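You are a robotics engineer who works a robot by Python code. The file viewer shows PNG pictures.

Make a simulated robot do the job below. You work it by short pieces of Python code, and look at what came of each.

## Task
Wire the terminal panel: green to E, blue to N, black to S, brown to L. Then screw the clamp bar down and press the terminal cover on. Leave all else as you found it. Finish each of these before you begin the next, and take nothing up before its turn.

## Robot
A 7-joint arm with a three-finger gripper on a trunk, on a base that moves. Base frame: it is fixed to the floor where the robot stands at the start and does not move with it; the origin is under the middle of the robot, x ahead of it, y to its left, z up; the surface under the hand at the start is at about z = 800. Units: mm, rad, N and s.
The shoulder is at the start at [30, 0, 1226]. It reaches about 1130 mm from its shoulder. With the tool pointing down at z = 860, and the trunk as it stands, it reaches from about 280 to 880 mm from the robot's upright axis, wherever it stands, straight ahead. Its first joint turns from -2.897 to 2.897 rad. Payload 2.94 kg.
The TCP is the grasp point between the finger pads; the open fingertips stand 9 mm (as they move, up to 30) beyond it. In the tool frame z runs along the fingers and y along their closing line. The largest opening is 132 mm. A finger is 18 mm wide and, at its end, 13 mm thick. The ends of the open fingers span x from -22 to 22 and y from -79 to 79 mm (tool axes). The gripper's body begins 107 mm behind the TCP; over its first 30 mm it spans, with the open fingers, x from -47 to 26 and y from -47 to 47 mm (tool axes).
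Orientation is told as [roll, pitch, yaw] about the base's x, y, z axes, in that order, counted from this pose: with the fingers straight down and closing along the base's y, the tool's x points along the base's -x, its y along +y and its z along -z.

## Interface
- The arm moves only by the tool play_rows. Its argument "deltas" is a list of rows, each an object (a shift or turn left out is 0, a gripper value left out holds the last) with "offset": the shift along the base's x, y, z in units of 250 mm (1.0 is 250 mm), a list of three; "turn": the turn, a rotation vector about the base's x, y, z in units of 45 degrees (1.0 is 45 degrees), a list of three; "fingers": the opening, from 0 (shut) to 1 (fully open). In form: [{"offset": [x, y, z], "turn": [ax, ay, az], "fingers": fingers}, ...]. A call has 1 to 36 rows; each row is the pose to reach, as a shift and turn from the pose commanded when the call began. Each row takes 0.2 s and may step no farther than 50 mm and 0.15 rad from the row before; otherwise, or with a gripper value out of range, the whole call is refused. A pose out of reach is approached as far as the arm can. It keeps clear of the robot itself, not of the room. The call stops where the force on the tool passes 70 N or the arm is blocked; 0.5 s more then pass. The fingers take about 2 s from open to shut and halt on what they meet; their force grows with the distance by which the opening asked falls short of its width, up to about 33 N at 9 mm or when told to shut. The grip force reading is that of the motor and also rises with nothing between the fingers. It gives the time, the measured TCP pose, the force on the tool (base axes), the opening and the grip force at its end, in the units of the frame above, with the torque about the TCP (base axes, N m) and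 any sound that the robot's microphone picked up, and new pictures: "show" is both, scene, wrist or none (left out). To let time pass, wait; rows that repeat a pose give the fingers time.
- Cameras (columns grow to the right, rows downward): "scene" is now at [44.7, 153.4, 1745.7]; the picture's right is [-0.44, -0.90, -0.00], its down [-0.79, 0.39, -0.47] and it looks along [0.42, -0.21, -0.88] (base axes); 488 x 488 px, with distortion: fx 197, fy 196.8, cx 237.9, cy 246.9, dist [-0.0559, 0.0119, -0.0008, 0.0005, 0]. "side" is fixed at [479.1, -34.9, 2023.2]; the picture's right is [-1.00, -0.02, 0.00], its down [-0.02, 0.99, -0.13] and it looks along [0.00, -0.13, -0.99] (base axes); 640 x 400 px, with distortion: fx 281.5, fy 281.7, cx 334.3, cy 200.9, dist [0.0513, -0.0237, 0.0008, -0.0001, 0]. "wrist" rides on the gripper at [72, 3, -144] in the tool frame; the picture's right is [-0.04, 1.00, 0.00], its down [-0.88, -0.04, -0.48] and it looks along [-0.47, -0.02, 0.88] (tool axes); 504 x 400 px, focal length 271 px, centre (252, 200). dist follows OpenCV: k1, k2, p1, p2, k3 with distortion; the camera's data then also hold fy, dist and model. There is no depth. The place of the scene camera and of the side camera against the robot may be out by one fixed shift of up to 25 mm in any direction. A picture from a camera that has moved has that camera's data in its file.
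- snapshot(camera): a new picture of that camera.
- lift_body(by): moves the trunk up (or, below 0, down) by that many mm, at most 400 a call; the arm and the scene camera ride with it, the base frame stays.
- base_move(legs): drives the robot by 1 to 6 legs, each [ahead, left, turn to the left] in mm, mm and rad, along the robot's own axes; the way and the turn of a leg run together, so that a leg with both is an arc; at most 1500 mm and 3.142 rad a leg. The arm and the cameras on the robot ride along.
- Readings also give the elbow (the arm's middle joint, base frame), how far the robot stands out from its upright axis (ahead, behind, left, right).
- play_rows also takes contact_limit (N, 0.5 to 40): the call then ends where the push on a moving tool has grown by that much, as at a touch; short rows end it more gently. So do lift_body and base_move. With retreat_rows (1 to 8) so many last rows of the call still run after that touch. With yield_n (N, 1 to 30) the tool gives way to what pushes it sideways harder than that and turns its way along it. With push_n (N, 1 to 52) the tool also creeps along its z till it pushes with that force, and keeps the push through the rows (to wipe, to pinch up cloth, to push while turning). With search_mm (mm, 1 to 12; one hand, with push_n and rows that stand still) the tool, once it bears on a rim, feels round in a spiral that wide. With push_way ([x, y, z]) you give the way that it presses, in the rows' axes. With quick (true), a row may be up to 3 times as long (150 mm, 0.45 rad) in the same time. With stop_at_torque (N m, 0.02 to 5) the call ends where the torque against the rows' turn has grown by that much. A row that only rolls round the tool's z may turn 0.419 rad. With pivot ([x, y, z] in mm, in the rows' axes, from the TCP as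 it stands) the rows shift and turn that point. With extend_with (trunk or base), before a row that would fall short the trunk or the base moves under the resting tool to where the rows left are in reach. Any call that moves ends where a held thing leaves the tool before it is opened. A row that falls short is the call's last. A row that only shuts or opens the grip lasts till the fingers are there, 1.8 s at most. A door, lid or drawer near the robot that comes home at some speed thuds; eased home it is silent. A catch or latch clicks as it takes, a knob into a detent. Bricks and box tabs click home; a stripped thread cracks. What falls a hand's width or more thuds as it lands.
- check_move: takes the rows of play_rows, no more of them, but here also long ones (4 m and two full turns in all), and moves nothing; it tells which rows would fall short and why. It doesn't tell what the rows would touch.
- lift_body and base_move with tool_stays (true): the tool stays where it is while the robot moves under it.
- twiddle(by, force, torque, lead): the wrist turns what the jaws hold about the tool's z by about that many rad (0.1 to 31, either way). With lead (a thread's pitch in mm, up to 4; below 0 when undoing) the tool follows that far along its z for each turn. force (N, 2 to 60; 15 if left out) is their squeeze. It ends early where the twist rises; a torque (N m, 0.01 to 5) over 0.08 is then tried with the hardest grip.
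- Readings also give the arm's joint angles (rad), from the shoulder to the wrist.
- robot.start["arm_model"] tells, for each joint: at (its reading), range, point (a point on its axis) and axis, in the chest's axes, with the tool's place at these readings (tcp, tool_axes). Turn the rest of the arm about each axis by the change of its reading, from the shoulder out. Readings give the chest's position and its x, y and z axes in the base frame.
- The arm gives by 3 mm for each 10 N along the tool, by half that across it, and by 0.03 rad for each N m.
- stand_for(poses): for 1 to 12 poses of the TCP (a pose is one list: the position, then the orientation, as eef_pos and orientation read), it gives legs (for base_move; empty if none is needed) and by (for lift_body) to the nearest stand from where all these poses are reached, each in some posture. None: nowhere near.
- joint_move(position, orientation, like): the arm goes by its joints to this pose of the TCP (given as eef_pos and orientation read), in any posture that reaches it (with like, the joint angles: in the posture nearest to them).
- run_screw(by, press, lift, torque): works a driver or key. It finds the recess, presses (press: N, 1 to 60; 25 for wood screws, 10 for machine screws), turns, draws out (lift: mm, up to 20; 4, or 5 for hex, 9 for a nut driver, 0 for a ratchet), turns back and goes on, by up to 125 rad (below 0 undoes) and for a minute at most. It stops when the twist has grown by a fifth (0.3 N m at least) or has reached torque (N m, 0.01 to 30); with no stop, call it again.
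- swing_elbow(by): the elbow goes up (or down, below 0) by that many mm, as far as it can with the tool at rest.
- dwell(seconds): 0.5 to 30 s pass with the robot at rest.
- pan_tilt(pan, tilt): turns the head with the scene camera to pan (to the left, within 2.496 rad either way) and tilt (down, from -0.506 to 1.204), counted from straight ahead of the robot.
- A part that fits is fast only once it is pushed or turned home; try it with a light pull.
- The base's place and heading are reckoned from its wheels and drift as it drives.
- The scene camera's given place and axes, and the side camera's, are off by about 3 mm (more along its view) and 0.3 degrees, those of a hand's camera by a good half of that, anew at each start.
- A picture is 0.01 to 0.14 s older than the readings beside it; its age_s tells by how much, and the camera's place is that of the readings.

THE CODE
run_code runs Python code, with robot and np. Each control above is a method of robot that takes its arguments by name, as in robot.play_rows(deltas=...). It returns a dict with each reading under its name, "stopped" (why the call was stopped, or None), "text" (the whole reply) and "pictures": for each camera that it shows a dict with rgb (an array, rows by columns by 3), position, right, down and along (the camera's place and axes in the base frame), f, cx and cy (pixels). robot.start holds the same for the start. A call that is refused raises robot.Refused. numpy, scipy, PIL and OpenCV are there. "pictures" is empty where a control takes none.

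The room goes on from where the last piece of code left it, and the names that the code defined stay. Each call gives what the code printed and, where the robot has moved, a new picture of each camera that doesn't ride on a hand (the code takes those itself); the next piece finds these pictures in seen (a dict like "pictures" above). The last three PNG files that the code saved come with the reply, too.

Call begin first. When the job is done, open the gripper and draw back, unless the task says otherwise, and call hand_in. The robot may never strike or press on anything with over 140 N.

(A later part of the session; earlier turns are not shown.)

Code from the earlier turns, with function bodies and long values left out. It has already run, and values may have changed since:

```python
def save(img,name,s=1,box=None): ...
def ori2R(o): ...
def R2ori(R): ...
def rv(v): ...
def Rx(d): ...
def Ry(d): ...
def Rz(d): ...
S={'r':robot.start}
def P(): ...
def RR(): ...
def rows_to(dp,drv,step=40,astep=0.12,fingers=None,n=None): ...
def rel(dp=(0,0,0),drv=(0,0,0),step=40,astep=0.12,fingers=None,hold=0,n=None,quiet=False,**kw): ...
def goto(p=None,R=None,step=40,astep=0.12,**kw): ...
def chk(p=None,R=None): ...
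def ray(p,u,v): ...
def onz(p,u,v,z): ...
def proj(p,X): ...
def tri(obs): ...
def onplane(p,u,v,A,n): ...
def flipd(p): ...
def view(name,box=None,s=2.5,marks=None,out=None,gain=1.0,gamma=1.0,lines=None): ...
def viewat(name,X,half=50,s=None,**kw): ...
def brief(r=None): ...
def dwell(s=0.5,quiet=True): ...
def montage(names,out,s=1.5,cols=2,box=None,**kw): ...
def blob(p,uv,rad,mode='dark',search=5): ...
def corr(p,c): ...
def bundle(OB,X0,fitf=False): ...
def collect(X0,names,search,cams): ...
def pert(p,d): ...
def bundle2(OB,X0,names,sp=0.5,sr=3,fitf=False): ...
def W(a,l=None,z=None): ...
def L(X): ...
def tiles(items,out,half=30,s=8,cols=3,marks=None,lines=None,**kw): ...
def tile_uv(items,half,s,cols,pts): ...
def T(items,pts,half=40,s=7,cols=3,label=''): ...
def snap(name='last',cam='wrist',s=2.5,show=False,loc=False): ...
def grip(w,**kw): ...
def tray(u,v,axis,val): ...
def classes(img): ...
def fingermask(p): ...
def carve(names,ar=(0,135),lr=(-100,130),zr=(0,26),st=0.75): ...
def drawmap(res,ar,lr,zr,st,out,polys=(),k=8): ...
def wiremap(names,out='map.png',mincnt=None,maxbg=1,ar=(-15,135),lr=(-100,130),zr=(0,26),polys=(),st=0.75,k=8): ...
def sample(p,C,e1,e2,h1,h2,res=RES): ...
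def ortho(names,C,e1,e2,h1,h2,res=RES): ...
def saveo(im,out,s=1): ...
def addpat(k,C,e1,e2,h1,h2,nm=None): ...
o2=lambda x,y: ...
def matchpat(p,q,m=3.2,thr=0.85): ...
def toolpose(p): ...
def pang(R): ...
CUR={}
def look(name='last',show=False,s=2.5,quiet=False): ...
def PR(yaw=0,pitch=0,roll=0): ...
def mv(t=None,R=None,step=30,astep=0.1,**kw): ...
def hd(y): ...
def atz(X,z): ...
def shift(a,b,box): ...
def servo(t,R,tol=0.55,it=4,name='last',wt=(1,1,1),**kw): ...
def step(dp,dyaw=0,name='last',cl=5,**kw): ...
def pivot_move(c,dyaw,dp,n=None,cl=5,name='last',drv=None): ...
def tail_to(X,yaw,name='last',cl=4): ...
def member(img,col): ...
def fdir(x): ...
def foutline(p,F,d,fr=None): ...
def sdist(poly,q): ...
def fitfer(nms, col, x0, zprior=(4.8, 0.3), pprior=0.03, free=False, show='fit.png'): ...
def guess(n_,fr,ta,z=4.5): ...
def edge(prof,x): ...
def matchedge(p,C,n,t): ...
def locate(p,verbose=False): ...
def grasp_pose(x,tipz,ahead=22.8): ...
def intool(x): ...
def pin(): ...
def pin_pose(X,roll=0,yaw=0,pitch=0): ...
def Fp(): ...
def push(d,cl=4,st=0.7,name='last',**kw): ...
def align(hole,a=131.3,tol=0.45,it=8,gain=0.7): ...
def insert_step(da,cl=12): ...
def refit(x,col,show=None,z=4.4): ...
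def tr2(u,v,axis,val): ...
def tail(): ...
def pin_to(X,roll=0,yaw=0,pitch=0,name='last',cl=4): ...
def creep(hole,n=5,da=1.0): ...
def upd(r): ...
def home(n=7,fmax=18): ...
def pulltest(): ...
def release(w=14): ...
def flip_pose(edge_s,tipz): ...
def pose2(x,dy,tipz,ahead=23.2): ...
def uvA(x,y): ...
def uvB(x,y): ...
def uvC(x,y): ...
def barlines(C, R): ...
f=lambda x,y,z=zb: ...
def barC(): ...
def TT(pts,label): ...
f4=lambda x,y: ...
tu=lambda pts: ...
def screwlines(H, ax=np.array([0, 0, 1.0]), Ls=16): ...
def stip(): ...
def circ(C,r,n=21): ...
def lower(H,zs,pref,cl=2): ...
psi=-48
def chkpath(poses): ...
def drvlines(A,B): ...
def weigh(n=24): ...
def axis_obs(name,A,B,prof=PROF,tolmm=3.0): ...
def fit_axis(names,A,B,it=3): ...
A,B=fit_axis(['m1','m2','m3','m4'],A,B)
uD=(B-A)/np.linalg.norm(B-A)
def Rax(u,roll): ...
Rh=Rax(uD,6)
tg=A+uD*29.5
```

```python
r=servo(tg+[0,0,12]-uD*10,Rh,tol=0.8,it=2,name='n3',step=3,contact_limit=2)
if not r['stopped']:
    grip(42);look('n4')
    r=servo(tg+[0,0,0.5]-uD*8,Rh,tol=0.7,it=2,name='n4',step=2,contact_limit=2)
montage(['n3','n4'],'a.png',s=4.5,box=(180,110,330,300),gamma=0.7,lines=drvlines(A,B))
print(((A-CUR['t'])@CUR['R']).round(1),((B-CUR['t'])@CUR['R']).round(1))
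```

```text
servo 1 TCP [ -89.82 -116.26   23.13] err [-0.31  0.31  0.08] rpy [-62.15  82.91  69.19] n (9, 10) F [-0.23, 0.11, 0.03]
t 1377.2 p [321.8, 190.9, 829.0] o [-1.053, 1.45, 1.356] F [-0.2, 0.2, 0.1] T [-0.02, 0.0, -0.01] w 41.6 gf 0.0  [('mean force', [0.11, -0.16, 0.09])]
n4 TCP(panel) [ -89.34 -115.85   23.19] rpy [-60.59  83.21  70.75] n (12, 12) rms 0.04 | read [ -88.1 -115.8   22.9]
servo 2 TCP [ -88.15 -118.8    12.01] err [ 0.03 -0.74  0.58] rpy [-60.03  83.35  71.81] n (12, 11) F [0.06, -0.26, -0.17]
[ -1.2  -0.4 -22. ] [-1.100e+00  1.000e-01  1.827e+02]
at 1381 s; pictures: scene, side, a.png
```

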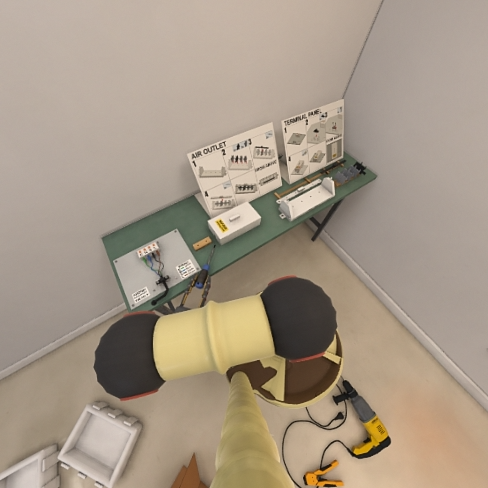

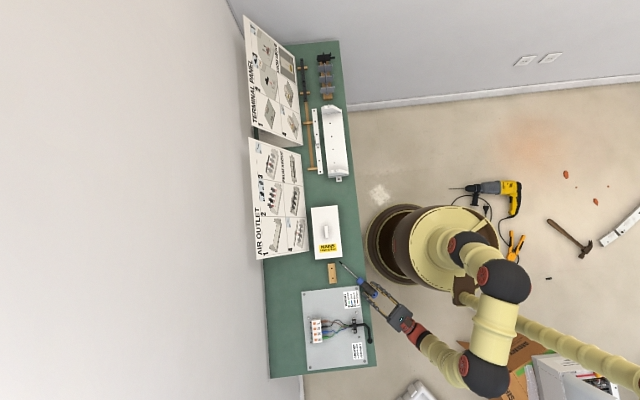

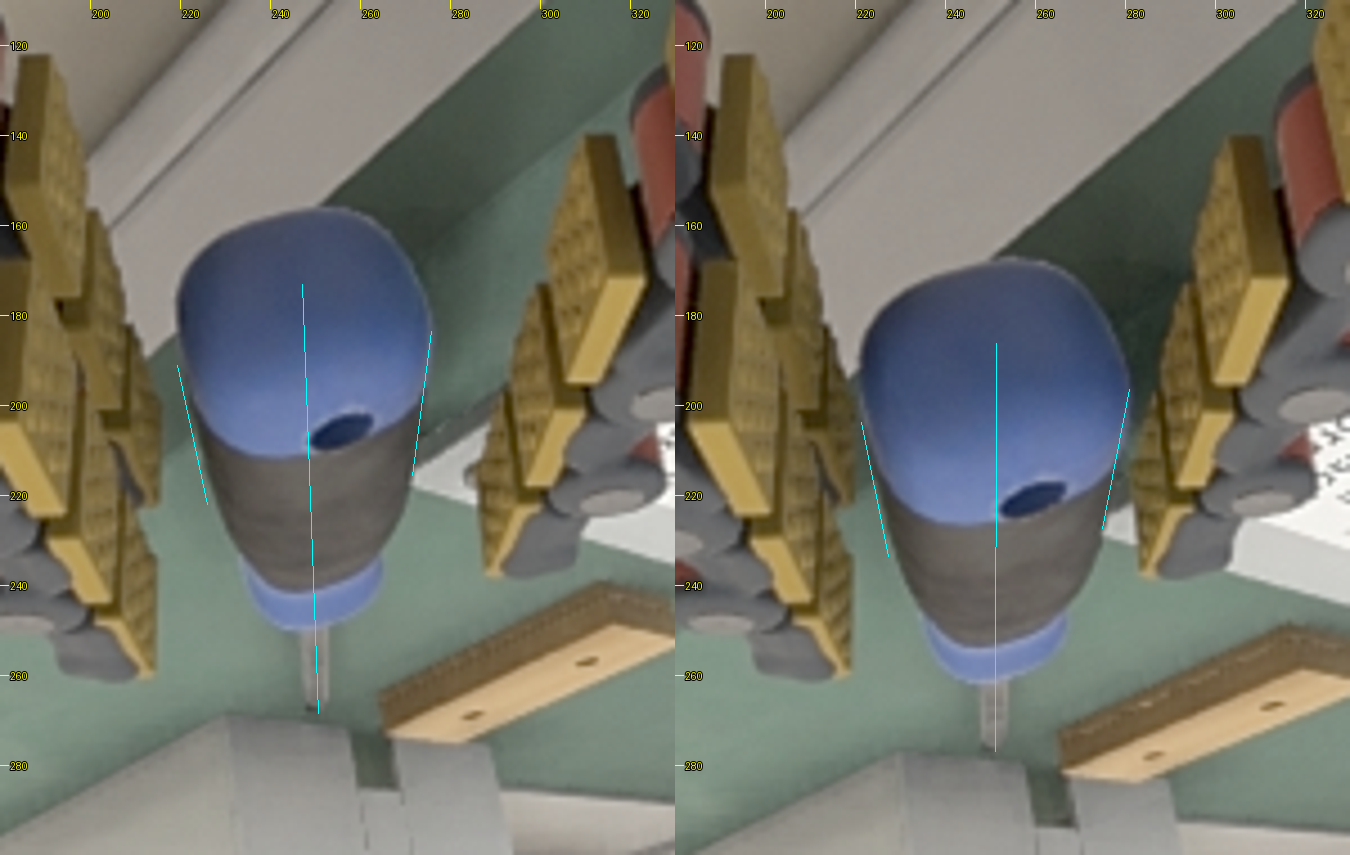

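```python
r=servo(tg+[0,0,0.0],Rh,tol=0.6,it=3,name='n5',step=1.5,contact_limit=2)
print(((A-CUR['t'])@CUR['R']).round(1),((B-CUR['t'])@CUR['R']).round(1))
TH,RH=CUR['t'].copy(),CUR['R'].copy()
if not r['stopped']:
    upd(robot.play_rows(deltas=[{'fingers':w/132.2} for w in (38,36,34,32,30)]));brief();dwell(0.5,False);look('n6',quiet=True)
    montage(['n5','n6'],'a.png',s=4.5,box=(180,110,330,300),gamma=0.7,lines=drvlines(A,B))
```

```text
servo 1 TCP [ -82.68 -124.02   10.97] err [ 0.17 -0.01  0.51] rpy [-60.02  83.38  71.79] n (14, 12) F [-0.24, 0.12, 0.26]
[ -0.5   0.1 -29.6] [ -0.5   0.5 175.1]
t 1384.6 p [329.8, 185.3, 816.2] o [-1.104, 1.452, 1.307] F [-0.5, 0.3, 0.6] T [0.07, 0.04, 0.02] w 32.5 gf 9.7  [('mean force', [0.08, 0.11, -0.05])]
t 1385.1 p [329.8, 185.3, 816.3] o [-1.104, 1.452, 1.307] F [-0.8, 0.3, -0.2] T [0.03, -0.02, 0.0] w 32.5 gf 9.1  [('mean force', [-0.21, -0.25, 0.02])]
at 1385 s; pictures: scene, side, a.png
```

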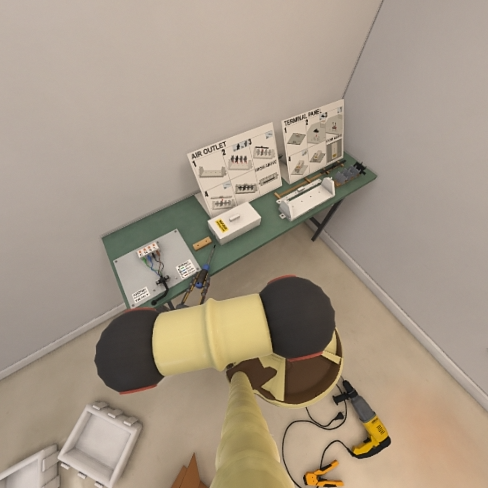

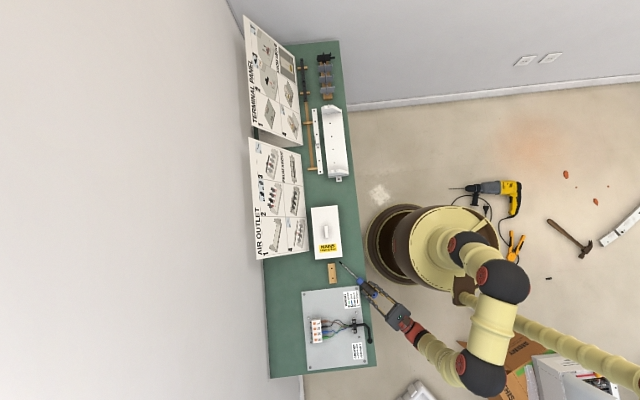

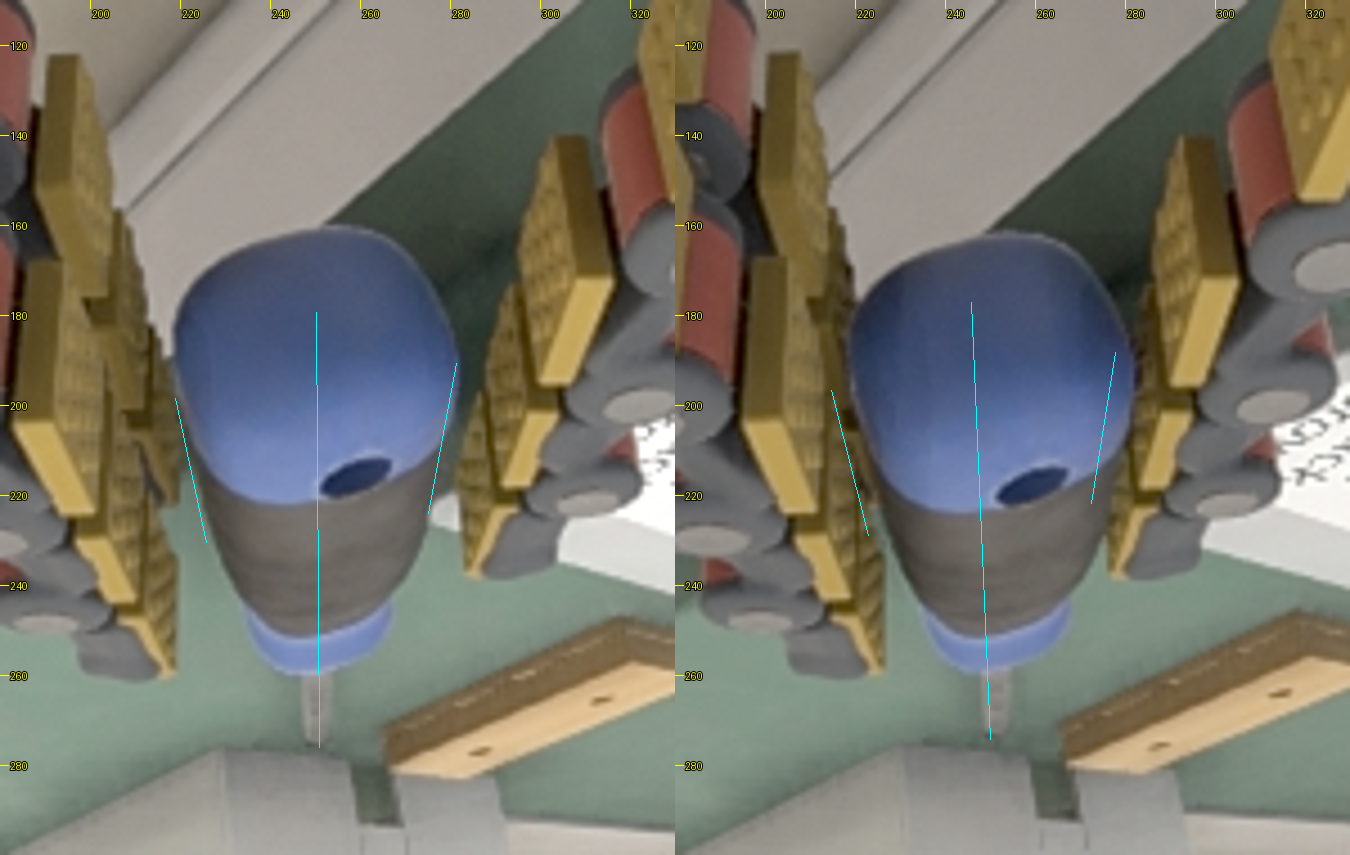

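```python
upd(robot.play_rows(deltas=[{'fingers':w/132.2} for w in (27,24,20,10,0,0)]));brief();dwell(0.6,False);look('n7',quiet=True)
rel([0,0,20],step=3,contact_limit=8);dwell(0.6,False);look('n8',quiet=True)
montage(['n7','n8'],'a.png',s=4.5,box=(180,110,330,300),gamma=0.7)
```

```text
t 1387.0 p [329.7, 184.7, 816.7] o [-1.035, 1.453, 1.373] F [-0.1, -0.1, 0.9] T [-0.02, 0.0, -0.02] w 32.5 gf 31.3  [('mean force', [-0.19, -0.13, 0.34])]
t 1387.6 p [329.7, 184.7, 816.7] o [-1.035, 1.453, 1.374] F [-1.0, -0.2, 0.0] T [0.01, 0.01, -0.02] w 32.5 gf 31.8  [('mean force', [-0.57, 0.16, 0.23])]
t 1389.5 p [329.0, 184.8, 837.0] o [-1.066, 1.453, 1.347] F [0.0, -0.5, -0.9] T [0.0, 0.07, 0.02] w 32.5 gf 31.2  
t 1390.1 p [328.9, 185.2, 836.6] o [-1.067, 1.453, 1.344] F [0.9, -0.2, -0.7] T [0.03, 0.03, -0.01] w 32.5 gf 31.7  [('mean force', [0.28, 0.02, -0.98])]
at 1390 s; pictures: scene, side, a.png
```

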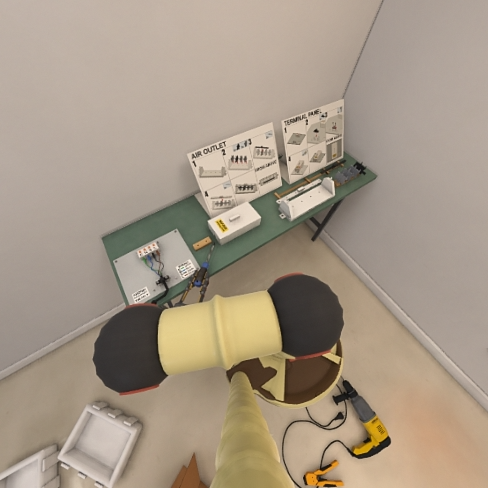

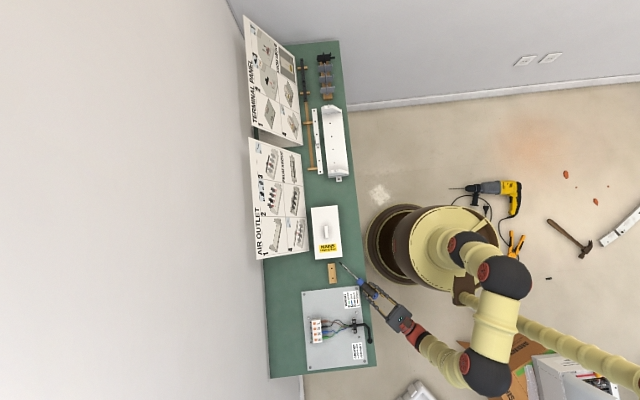

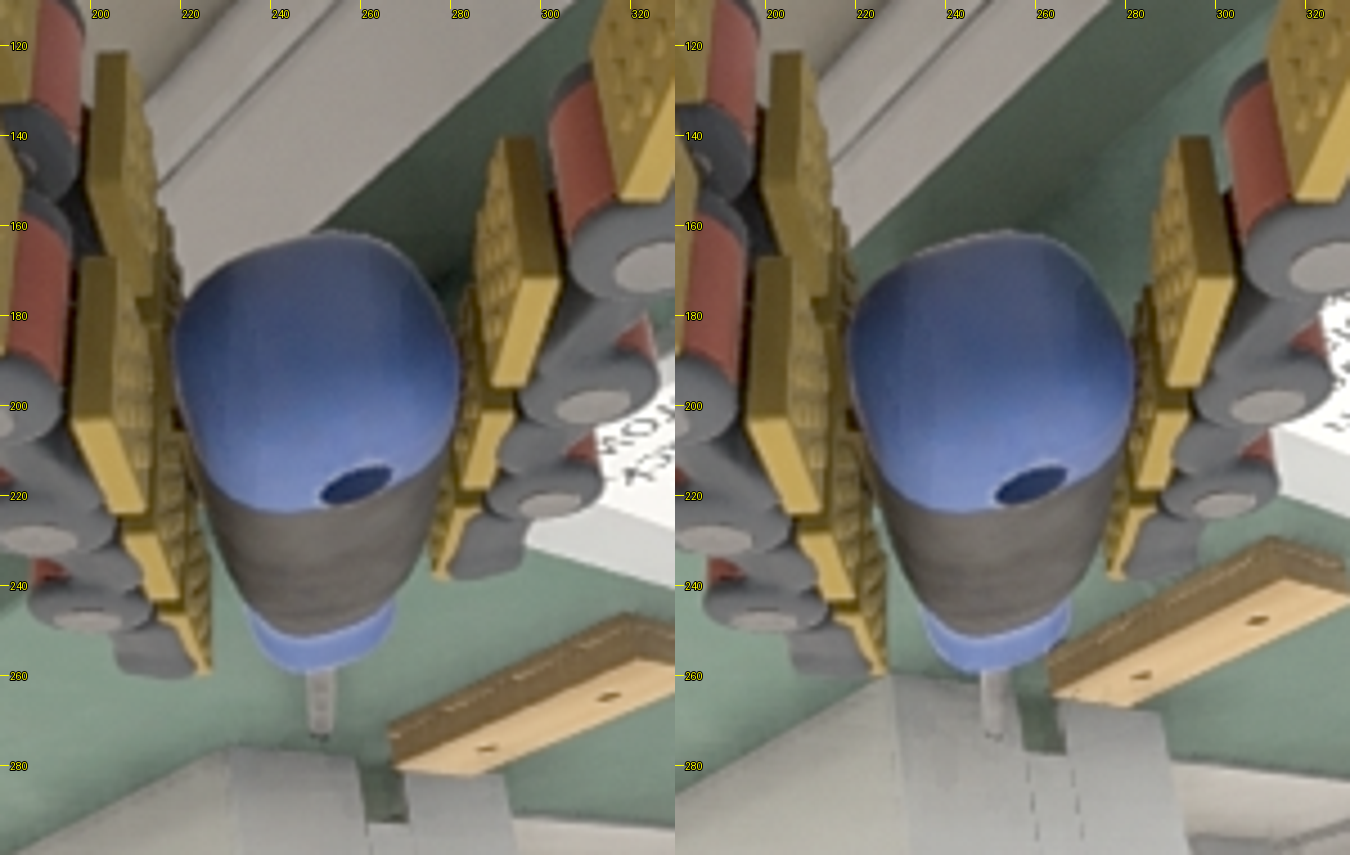

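```python
goto(tg+[0,0,130],Rh,step=15)
upd(robot.lift_body(by=130));brief();print(S['r']['joint angles'])
p0=P()
chkpath([(p0,PR(psi+180,45)),(p0+[20,20,0],PR(psi+180,0)),(W(0,-18,260),PR(70)),(W(0,-18,240),PR(20)),(W(0,-18,200),PR(20))])
```

```text
t 1392.2 p [329.6, 181.9, 944.4] o [-1.085, 1.45, 1.335] F [1.1, -0.1, -0.5] T [0.07, 0.08, -0.01] w 32.5 gf 31.6  
t 1394.8 p [329.0, 183.1, 1074.2] o [-1.083, 1.451, 1.336] F [-0.1, -0.5, -0.7] T [0.03, 0.03, 0.0] w 32.5 gf 32.1  
[-1.307, 0.019, 1.004, 1.847, -1.117, 1.634, -0.134]
every row is in reach
at 1395 s; pictures: scene, side
```

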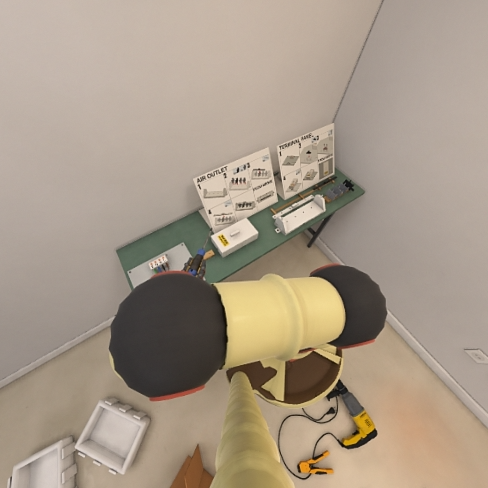

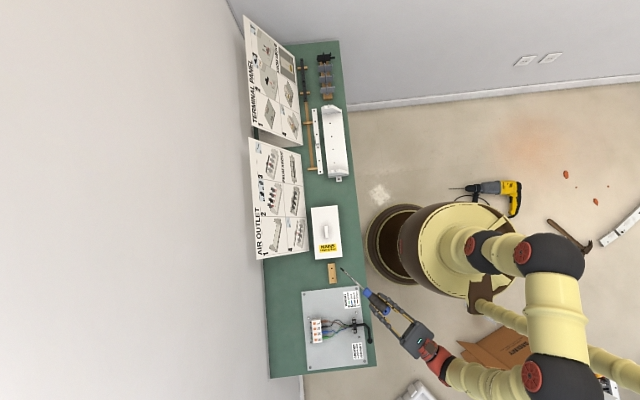

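```python
for pp,Rq in [(p0,PR(psi+180,45)),(p0+[20,20,0],PR(psi+180,0)),(W(20,-60,260),PR(70)),(W(50,-70,235),PR(0))]:
    r=goto(pp,Rq,step=25,astep=0.08);print(S['r']['joint angles'])
    if r['stopped'] or np.linalg.norm(P()-pp)>8: break
dwell(0.6);look('q1',show=True)
view('q1',(225,245,280,295),16,out='a.png')
```

```text
t 1397.3 p [330.4, 181.6, 1075.4] o [-0.01, 0.785, 2.414] F [0.7, -0.1, -0.3] T [0.02, 0.04, 0.0] w 32.5 gf 31.1  
[-1.1, -0.337, 0.764, 2.063, -0.885, 1.091, -0.712]
t 1399.7 p [347.2, 204.6, 1074.3] o [0.0, 0.003, 2.424] F [-0.8, 0.4, -0.3] T [-0.03, 0.07, -0.01] w 32.5 gf 31.4  
[-0.572, -0.279, 0.562, 2.026, -0.002, 0.829, -1.85]
t 1403.0 p [422.7, 257.7, 1065.2] o [0.005, -0.002, 1.343] F [-0.3, -0.1, -0.4] T [0.02, -0.01, 0.0] w 32.5 gf 31.7  
[-0.578, -0.065, 0.545, 1.806, 0.007, 0.853, -0.77]
t 1406.5 p [453.8, 252.2, 1040.2] o [-0.003, 0.002, 0.118] F [-0.4, 0.2, -1.2] T [-0.03, -0.05, -0.02] w 32.5 gf 31.1  
[-0.538, 0.012, 0.557, 1.751, -0.002, 0.82, 0.422]
q1 TCP(panel) [ 50.45 -70.09 234.43] rpy [-0.27  0.24  0.  ] n (33, 30) rms 0.07 | read [ 50.  -70.3 234.2]
at 1407 s; pictures: scene, side, q1.png, a.png
```

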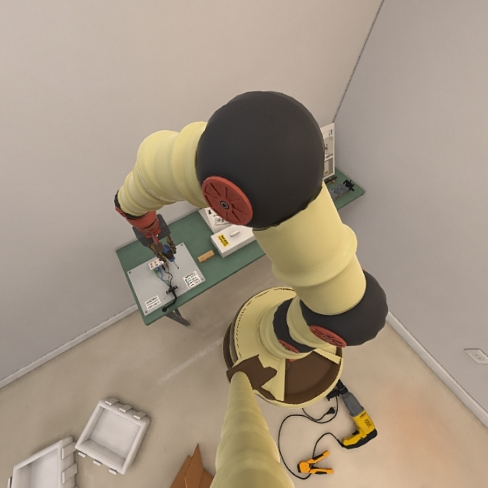

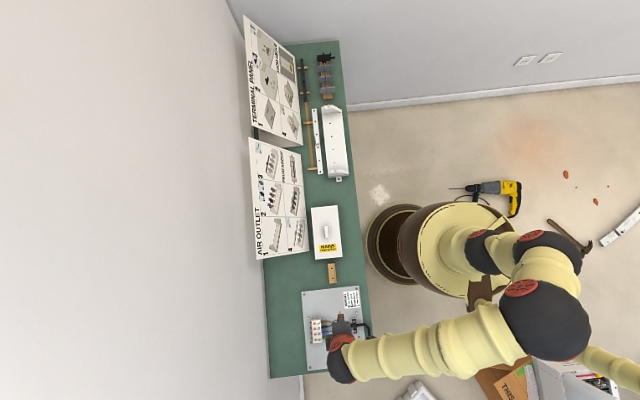

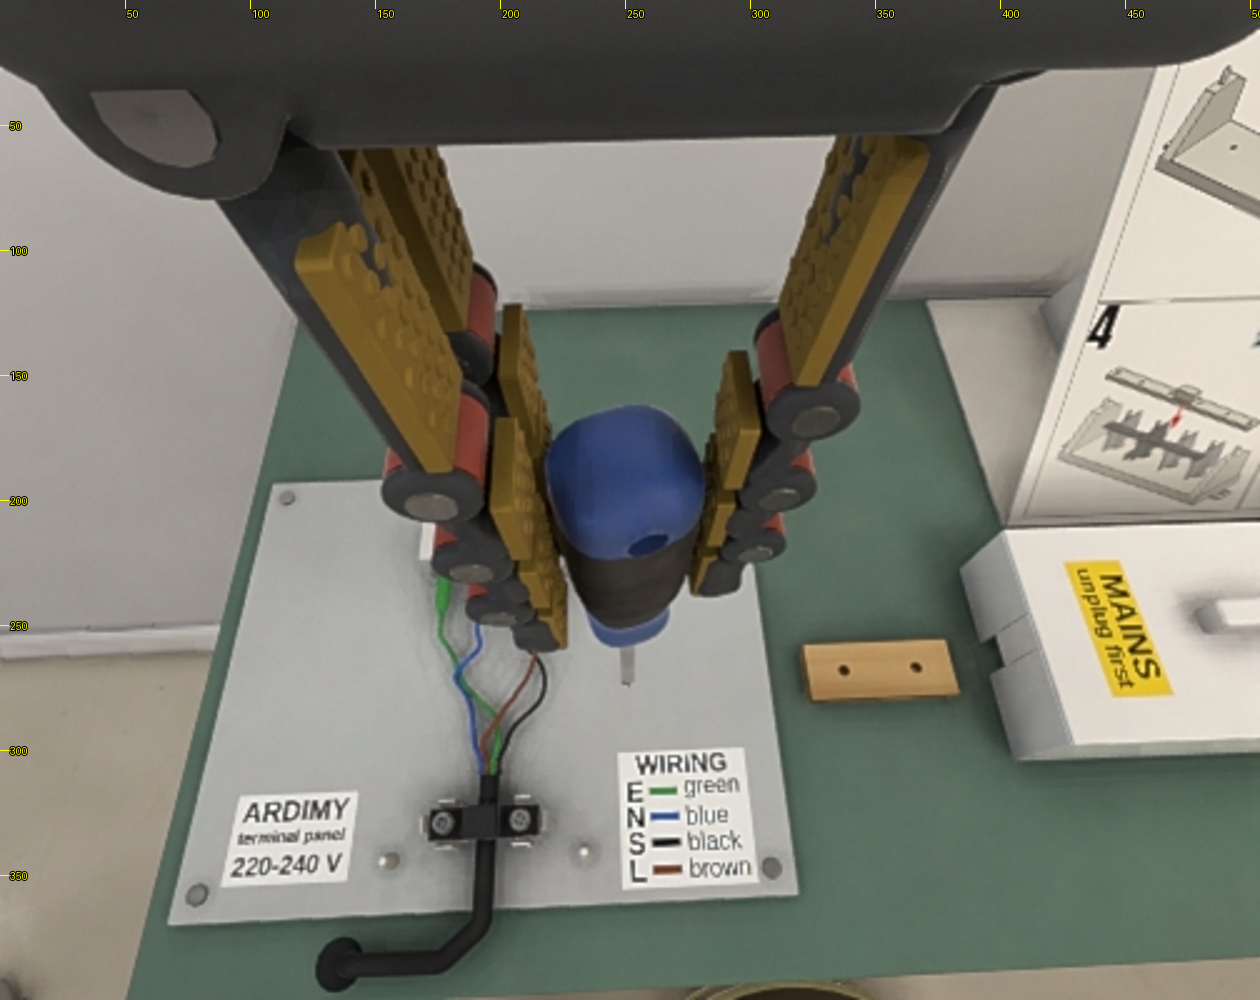

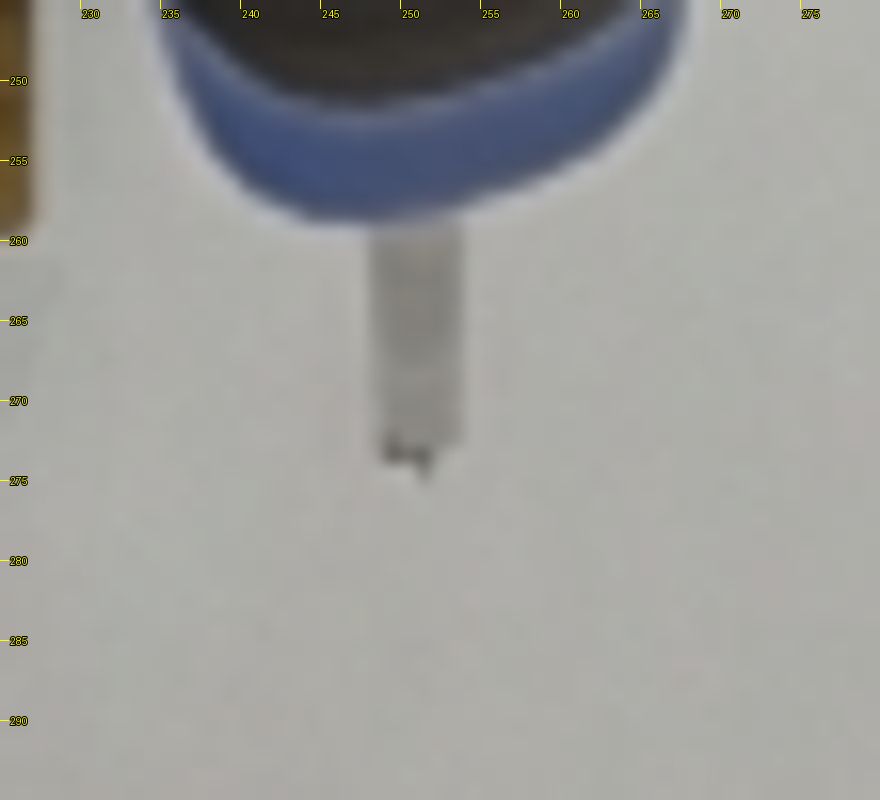

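```python
print(tr2(251.0,273.4,2,161)-[3,0,0],tr2(251.6,275.3,2,170),tr2(251.0,259.5,2,115))
DTIP=np.array([-1.3,0.9,175.1])
def dtip(): return L(CUR['t']+CUR['R']@DTIP)
R_=PR(0)
mv(W(50,-70,8)-R_@DTIP,R_,step=10,contact_limit=3);dwell(0.6);look('q2');print(dtip())
r=rel([0,0,-12],step=0.6,contact_limit=2);dwell(0.6,False);look('q3');print(dtip())
rel([0,0,50],step=10);dwell(0.6);look('q4');print(dtip())
montage(['q1','q3','q4'],'a.png',s=9,box=(225,245,280,295),cols=3)
```

```text
[ -3.22536054   0.35854059 161.        ] [ -0.19700586  -0.29769213 170.        ] [ -2.54403407   0.13995611 115.        ]
t 1409.6 p [451.6, 253.1, 989.0] o [-0.003, -0.005, 0.119] F [-0.2, 0.2, -1.1] T [-0.01, 0.0, 0.0] w 32.5 gf 31.3  
q2 TCP(panel) [ 48.47 -70.34 183.33] rpy [-0.14 -0.28  0.04] n (34, 29) rms 0.06 | read [ 48.1 -69.4 183.3]
[ 50.60798    -69.86369911   8.23746645]
t 1414.3 p [453.1, 251.2, 982.0] o [-0.003, -0.005, 0.119] F [-0.5, 0.2, -1.2] T [0.02, 0.0, 0.0] w 32.5 gf 31.4 STOP stopped in row 18: the force on the tool changed by as much as was asked; the commanded pose now lies on the row's line, as far along as the tool got [('stopped in row 18', "the force on the tool changed by as much as was asked; the commanded pose now lies on the row's line, as far along as the tool got")]
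t 1414.9 p [453.1, 251.2, 982.0] o [-0.003, -0.005, 0.119] F [0.0, 0.0, -1.0] T [-0.01, 0.0, -0.03] w 32.5 gf 31.6  [('mean force', [0.04, -0.4, -0.26])]
q3 TCP(panel) [ 49.63 -71.51 174.93] rpy [-0.18 -0.31  0.03] n (34, 29) rms 0.07 | read [ 49.4 -71.4 175.9]
[ 51.88497532 -71.16579972  -0.16082747]
t 1416.3 p [451.5, 252.7, 1032.0] o [-0.003, -0.005, 0.119] F [-0.2, 0.4, -1.1] T [-0.02, 0.03, 0.02] w 32.5 gf 31.4  
q4 TCP(panel) [ 49.09 -70.83 225.86] rpy [-0.17 -0.31  0.02] n (33, 30) rms 0.08 | read [ 48.3 -69.8 226.2]
[ 51.34524854 -70.44766496  50.7696824 ]
at 1417 s; pictures: scene, side, a.png
```

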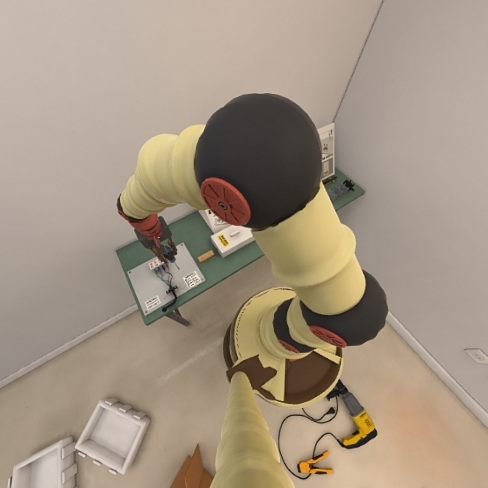

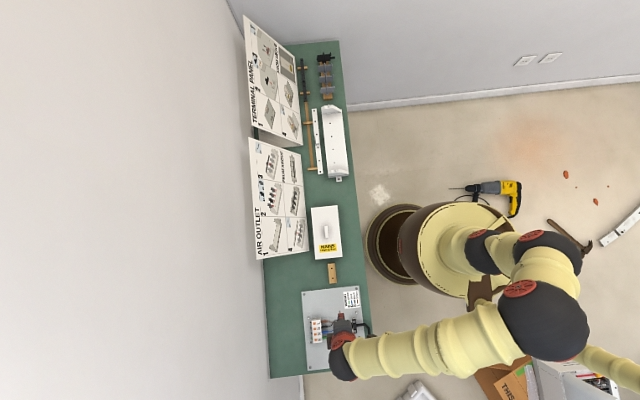

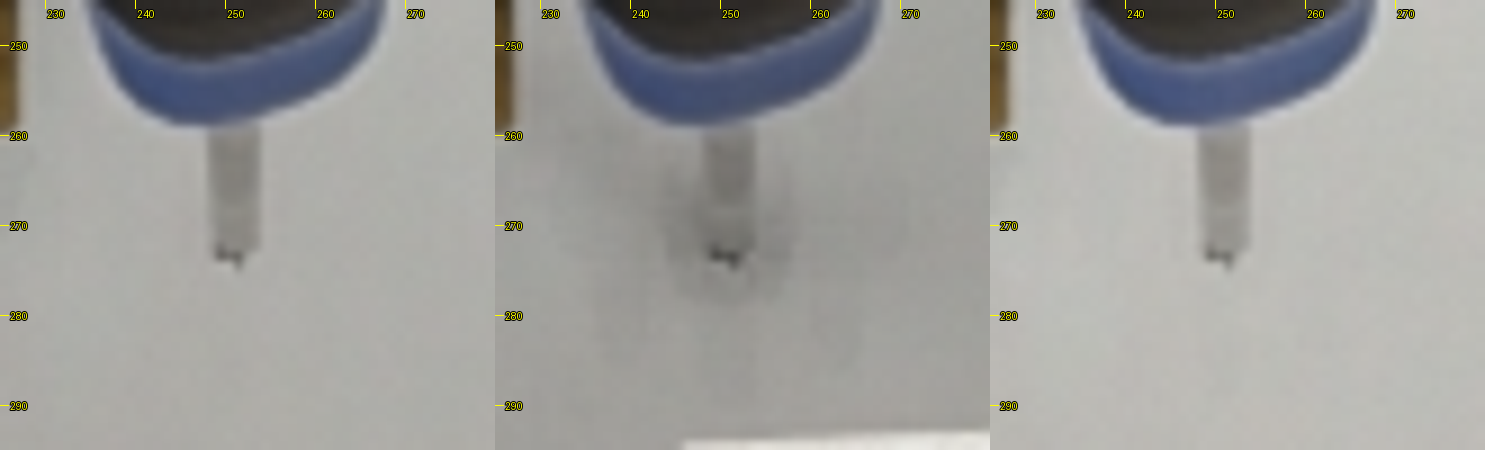

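```python
DTIP=np.array([-3.2,0.4,175.1])
R_=PR(20)
mv(W(0.2,18.1,45)-R_@DTIP,R_,step=20);dwell(0.6);look('q5')
servo(W(0.2,18.1,30)-R_@DTIP,R_,tol=0.5,it=5,name='q6',step=3,contact_limit=2);print(dtip())
montage(['q5','q6'],'a.png',s=11,box=(225,250,285,300),cols=2,gamma=0.7,marks=[W(0.2,18.1,24.7)])
print(S['r']['joint angles'])
```

```text
t 1418.6 p [392.3, 333.7, 1022.6] o [0.004, 0.0, 0.468] F [-0.2, 0.0, -0.6] T [-0.02, 0.03, -0.01] w 32.5 gf 32.1  
q5 TCP(panel) [ -1.25  17.41 216.21] rpy [ 0.12  0.15 19.89] n (31, 20) rms 0.06 | read [ -1.4  17.9 216.6]
servo 5 TCP [ -2.46  15.47 205.65] err [ 0.21 -1.16  0.55] rpy [ 0.17  0.12 19.88] n (31, 21) F [0.3, 0.39, -0.77]
[-0.12140195 17.30152372 30.54821787]
[-0.742, 0.031, 0.588, 1.765, 0.003, 0.752, 0.272]
at 1426 s; pictures: scene, side, a.png
```

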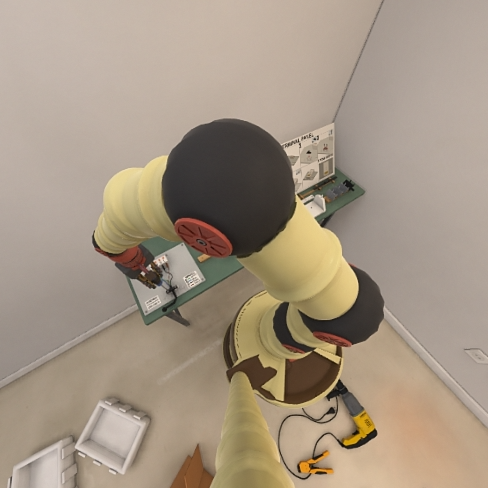

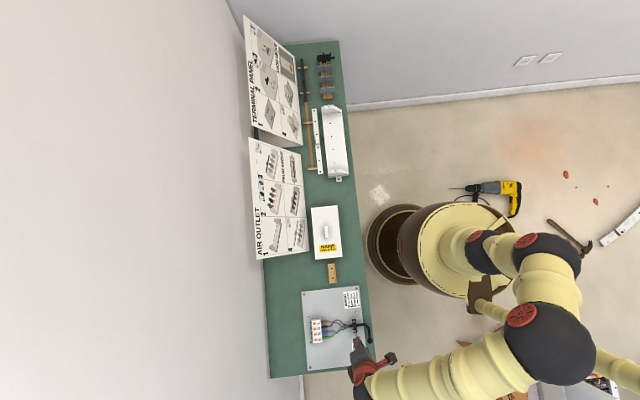

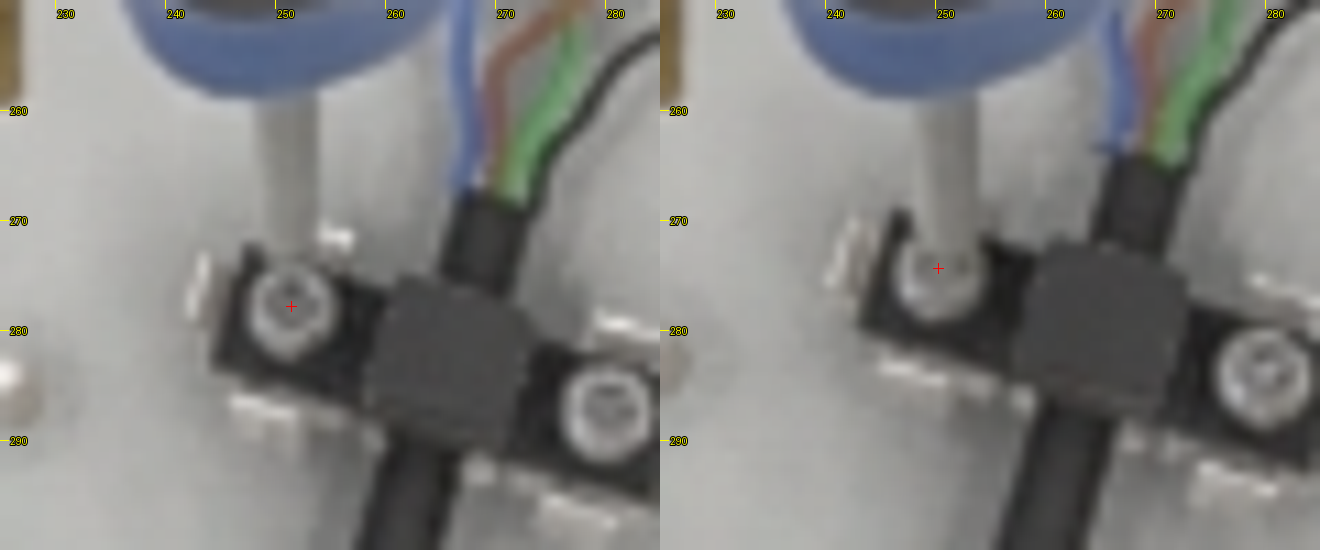

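```python
r=upd(robot.run_screw(by=14,press=10,lift=4,torque=0.8))
print(r['text'])
dwell(0.6,False);look('q7');print(dtip())
view('q7',(200,140,300,300),6,out='a.png',gamma=0.7)
```

```text
time_s: 1487.0
eef_pos: [393.1, 334.0, 1008.0]
orientation: [0.002, 0.018, -1.413]
force: [0.0, -0.1, -0.4]
torque: [0.03, 0.01, 0.03]
grip_width: 32.5
gripper_force: 31.7
joint angles: [-0.735, 0.042, 0.583, 1.772, 0.021, 0.73, 2.131]
elbow: [159.1, 115.9, 1552.2]
trunk travel left (down, up): [-237.0, 303.0]
robot x, y, heading: [0.3, 0.1, 0.006]
stands out: [460.0, 270.0, 426.0, 270.0]
chest position: [3.3, 4.1, 1171.1]
chest axes: [[1.0, 0.0, -0.0031], [0.0, 1.0, -0.0031], [0.0031, 0.0031, 1.0]]
head pan, tilt: [-0.454, 1.075]
turned: 12.2
t 1487.6 p [393.1, 334.0, 1007.6] o [0.002, 0.018, -1.413] F [0.4, -0.2, -0.5] T [-0.01, -0.01, -0.02] w 32.5 gf 31.7  [('mean force', [-0.51, -0.04, -0.86])]
q7 TCP(panel) [ -0.66  16.94 201.11] rpy [ 2.000e-02  9.400e-01 -8.776e+01] n (21, 12) rms 0.11 | read [ -0.4  17.9 201.5]
[-0.18102216 16.64207561 25.98395623]
at 1488 s; pictures: scene, side, a.png
```

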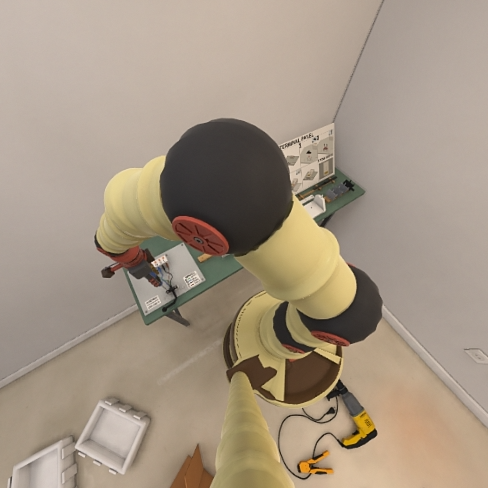

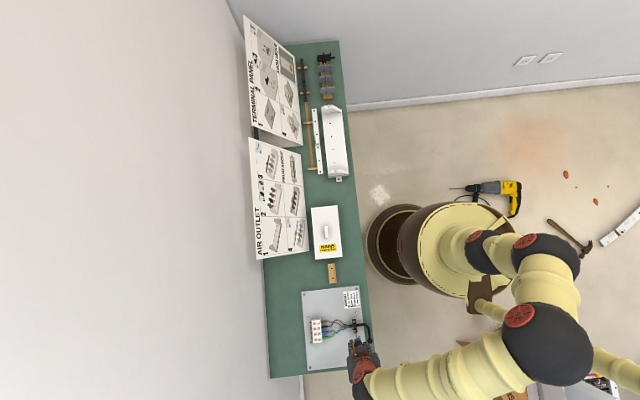

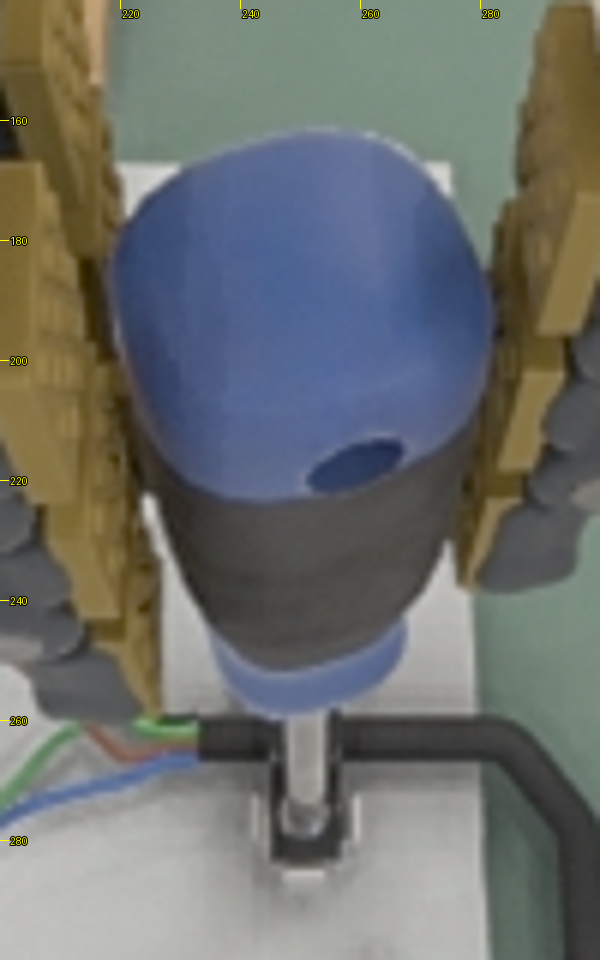

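```python
def over(H,z,R,name,it=4):
    servo(W(H[0],H[1],z)-R@DTIP,R,tol=0.6,it=it,name=name,step=4,contact_limit=3);return dtip()
def probe(H,R,name):
    over(H,27.5,R,name)
    r=rel([0,0,-11],step=0.5,contact_limit=3,quiet=True);dwell(0.6);look(name,quiet=True);t=dtip();print('probe',t.round(2),Fp())
    rel([0,0,12],step=3,quiet=True);dwell(0.5);look(quiet=True);return t
SLp=(0.2,18.1);SRp=(0.2,-18.0)
rel([0,0,14],step=4,quiet=True);dwell(0.5);look(quiet=True)
R_=PR(20)
mv(W(*SLp,40)-R_@DTIP,R_,astep=0.12);dwell(0.5);look(quiet=True)
probe(SLp,R_,'q8')
mv(W(*SLp,42)-R_@DTIP,R_);mv(W(*SRp,42)-R_@DTIP,R_);dwell(0.5);look(quiet=True)
probe(SRp,R_,'q9')
```

```text
t 1492.8 p [390.2, 334.4, 1022.9] o [-0.002, 0.006, 0.472] F [1.1, 0.1, -1.2] T [-0.02, 0.03, -0.02] w 32.5 gf 31.3  
servo 2 TCP [ -2.61  16.46 202.43] err [ 0.06 -0.17 -0.17] rpy [ 0.24  0.09 20.1 ] n (31, 20) F [0.13, -0.22, -0.28]
t 1499.6 p [391.1, 332.6, 1003.2] o [-0.001, -0.005, 0.47] F [0.6, -0.7, 0.0] T [-0.03, -0.1, 0.0] w 32.5 gf 31.6 STOP stopped in row 14: the force on the tool changed by as much as was asked; the commanded pose now lies on the row's line, as far along as the tool got [('stopped in row 14', "the force on the tool changed by as much as was asked; the commanded pose now lies on the row's line, as far along as the tool got")]
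probe [-0.14 18.24 22.81] [ 0.3 -0.2 -0.7]
t 1502.3 p [391.2, 332.2, 1023.9] o [0.002, -0.004, 0.469] F [-0.8, 0.5, -1.4] T [-0.02, 0.0, 0.0] w 32.5 gf 31.3  
t 1503.2 p [395.4, 297.4, 1023.0] o [0.002, -0.004, 0.469] F [0.7, 0.2, -0.7] T [0.0, -0.02, 0.0] w 32.5 gf 31.8  
servo 4 TCP [ -2.33 -19.48 202.71] err [ 0.34 -0.01  0.11] rpy [2.00e-02 1.80e-01 2.01e+01] n (35, 18) F [0.29, 0.29, -0.83]
t 1512.3 p [395.6, 297.9, 1004.4] o [0.002, -0.002, 0.468] F [0.1, 0.7, -1.1] T [0.08, -0.02, -0.01] w 32.5 gf 31.4 STOP stopped in row 13: the force on the tool changed by as much as was asked; the commanded pose now lies on the row's line, as far along as the tool got [('stopped in row 13', "the force on the tool changed by as much as was asked; the commanded pose now lies on the row's line, as far along as the tool got")]
probe [  0.63 -17.67  23.73] [ 0.1  0.9 -0. ]
at 1514 s; pictures: scene, side
```

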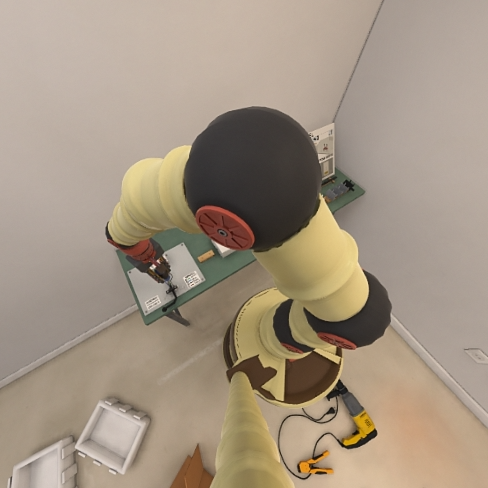

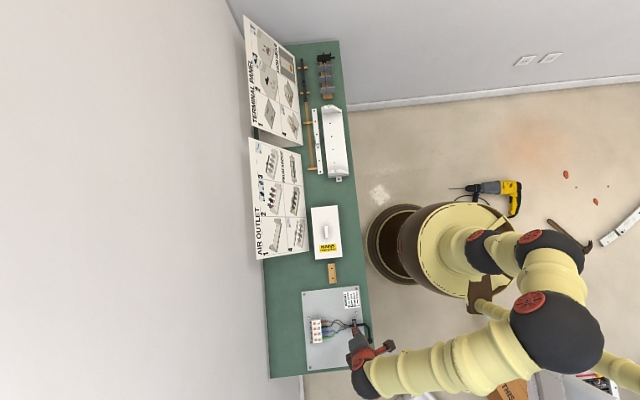

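```python
print(over(SRp,30,R_,'q10'))
r=upd(robot.run_screw(by=30,press=10,lift=4,torque=0.8))
print({k:r[k] for k in r if k not in ('text','pictures','chest axes','elbow','stands out','head pan, tilt','trunk travel left (down, up)')})
dwell(0.6,False);look('q11');print(dtip())
view('q11',(200,140,300,300),6,out='a.png',gamma=0.7)
```

```text
servo 4 TCP [ -2.18 -19.57 205.22] err [ 0.49 -0.1   0.12] rpy [ 0.23  0.12 19.59] n (34, 18) F [0.01, -0.23, -0.96]
[  0.11914686 -17.56759143  30.11396511]
{'stopped': None, 'time_s': 1574.8, 'eef_pos': [396.7, 298.0, 1007.3], 'orientation': [0.0, 0.012, -1.479], 'force': [-0.4, -0.4, -0.9], 'torque': [-0.01, 0.0, 0.02], 'grip_width': 32.5, 'gripper_force': 31.5, 'joint angles': [-0.677, 0.002, 0.59, 1.824, 0.012, 0.717, 2.145], 'robot x, y, heading': [0.3, 0.1, 0.006], 'chest position': [3.6, 3.8, 1172.6], 'turned': 10.612}
t 1575.4 p [396.7, 298.0, 1007.3] o [0.0, 0.012, -1.479] F [-0.2, -0.8, -1.0] T [-0.02, 0.0, 0.02] w 32.5 gf 31.6  [('mean force', [0.17, 0.11, -0.82])]
q11 TCP(panel) [ -1.26 -19.31 201.36] rpy [ 1.000e-02  5.900e-01 -9.156e+01] n (14, 11) rms 0.20 | read [ -1.1 -18.3 201.2]
[ -0.86597196 -20.72601138  26.2348651 ]
at 1575 s; pictures: scene, side, a.png
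```

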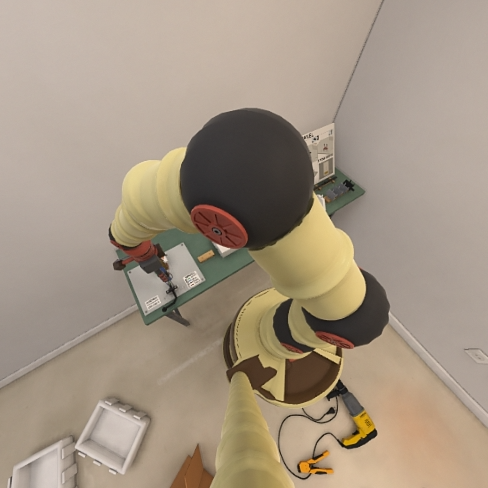

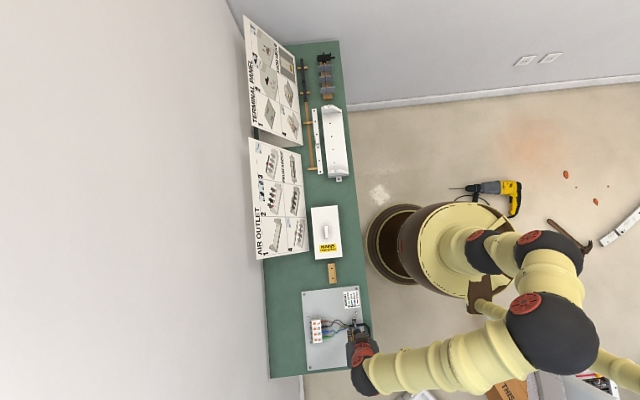

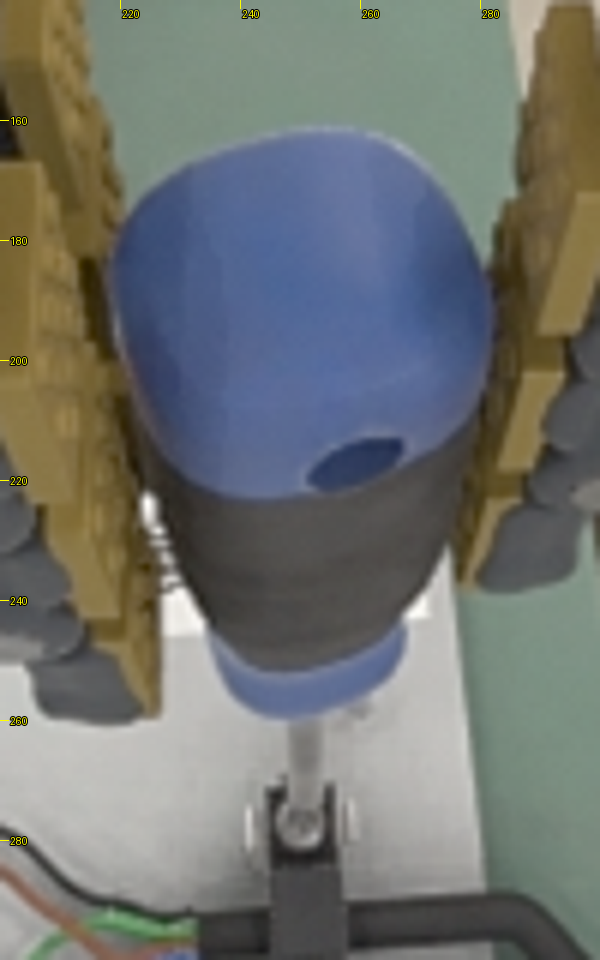

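```python
rel([0,0,18],step=4,quiet=True);dwell(0.5);look(quiet=True)
mv(W(50,-70,45)-R_@DTIP,R_,astep=0.12);dwell(0.6);look('q12')
montage(['q1','q12'],'a.png',s=12,box=(230,250,275,290),cols=2)
```

```text
t 1581.1 p [448.1, 251.4, 1024.8] o [-0.002, 0.003, 0.467] F [-0.9, -0.6, -0.6] T [-0.01, 0.02, 0.04] w 32.5 gf 31.6  
q12 TCP(panel) [ 46.69 -70.98 219.7 ] rpy [-0.08  0.31 19.83] n (33, 29) rms 0.06 | read [ 44.6 -70.2 218.8]
at 1582 s; pictures: scene, side, a.png
```

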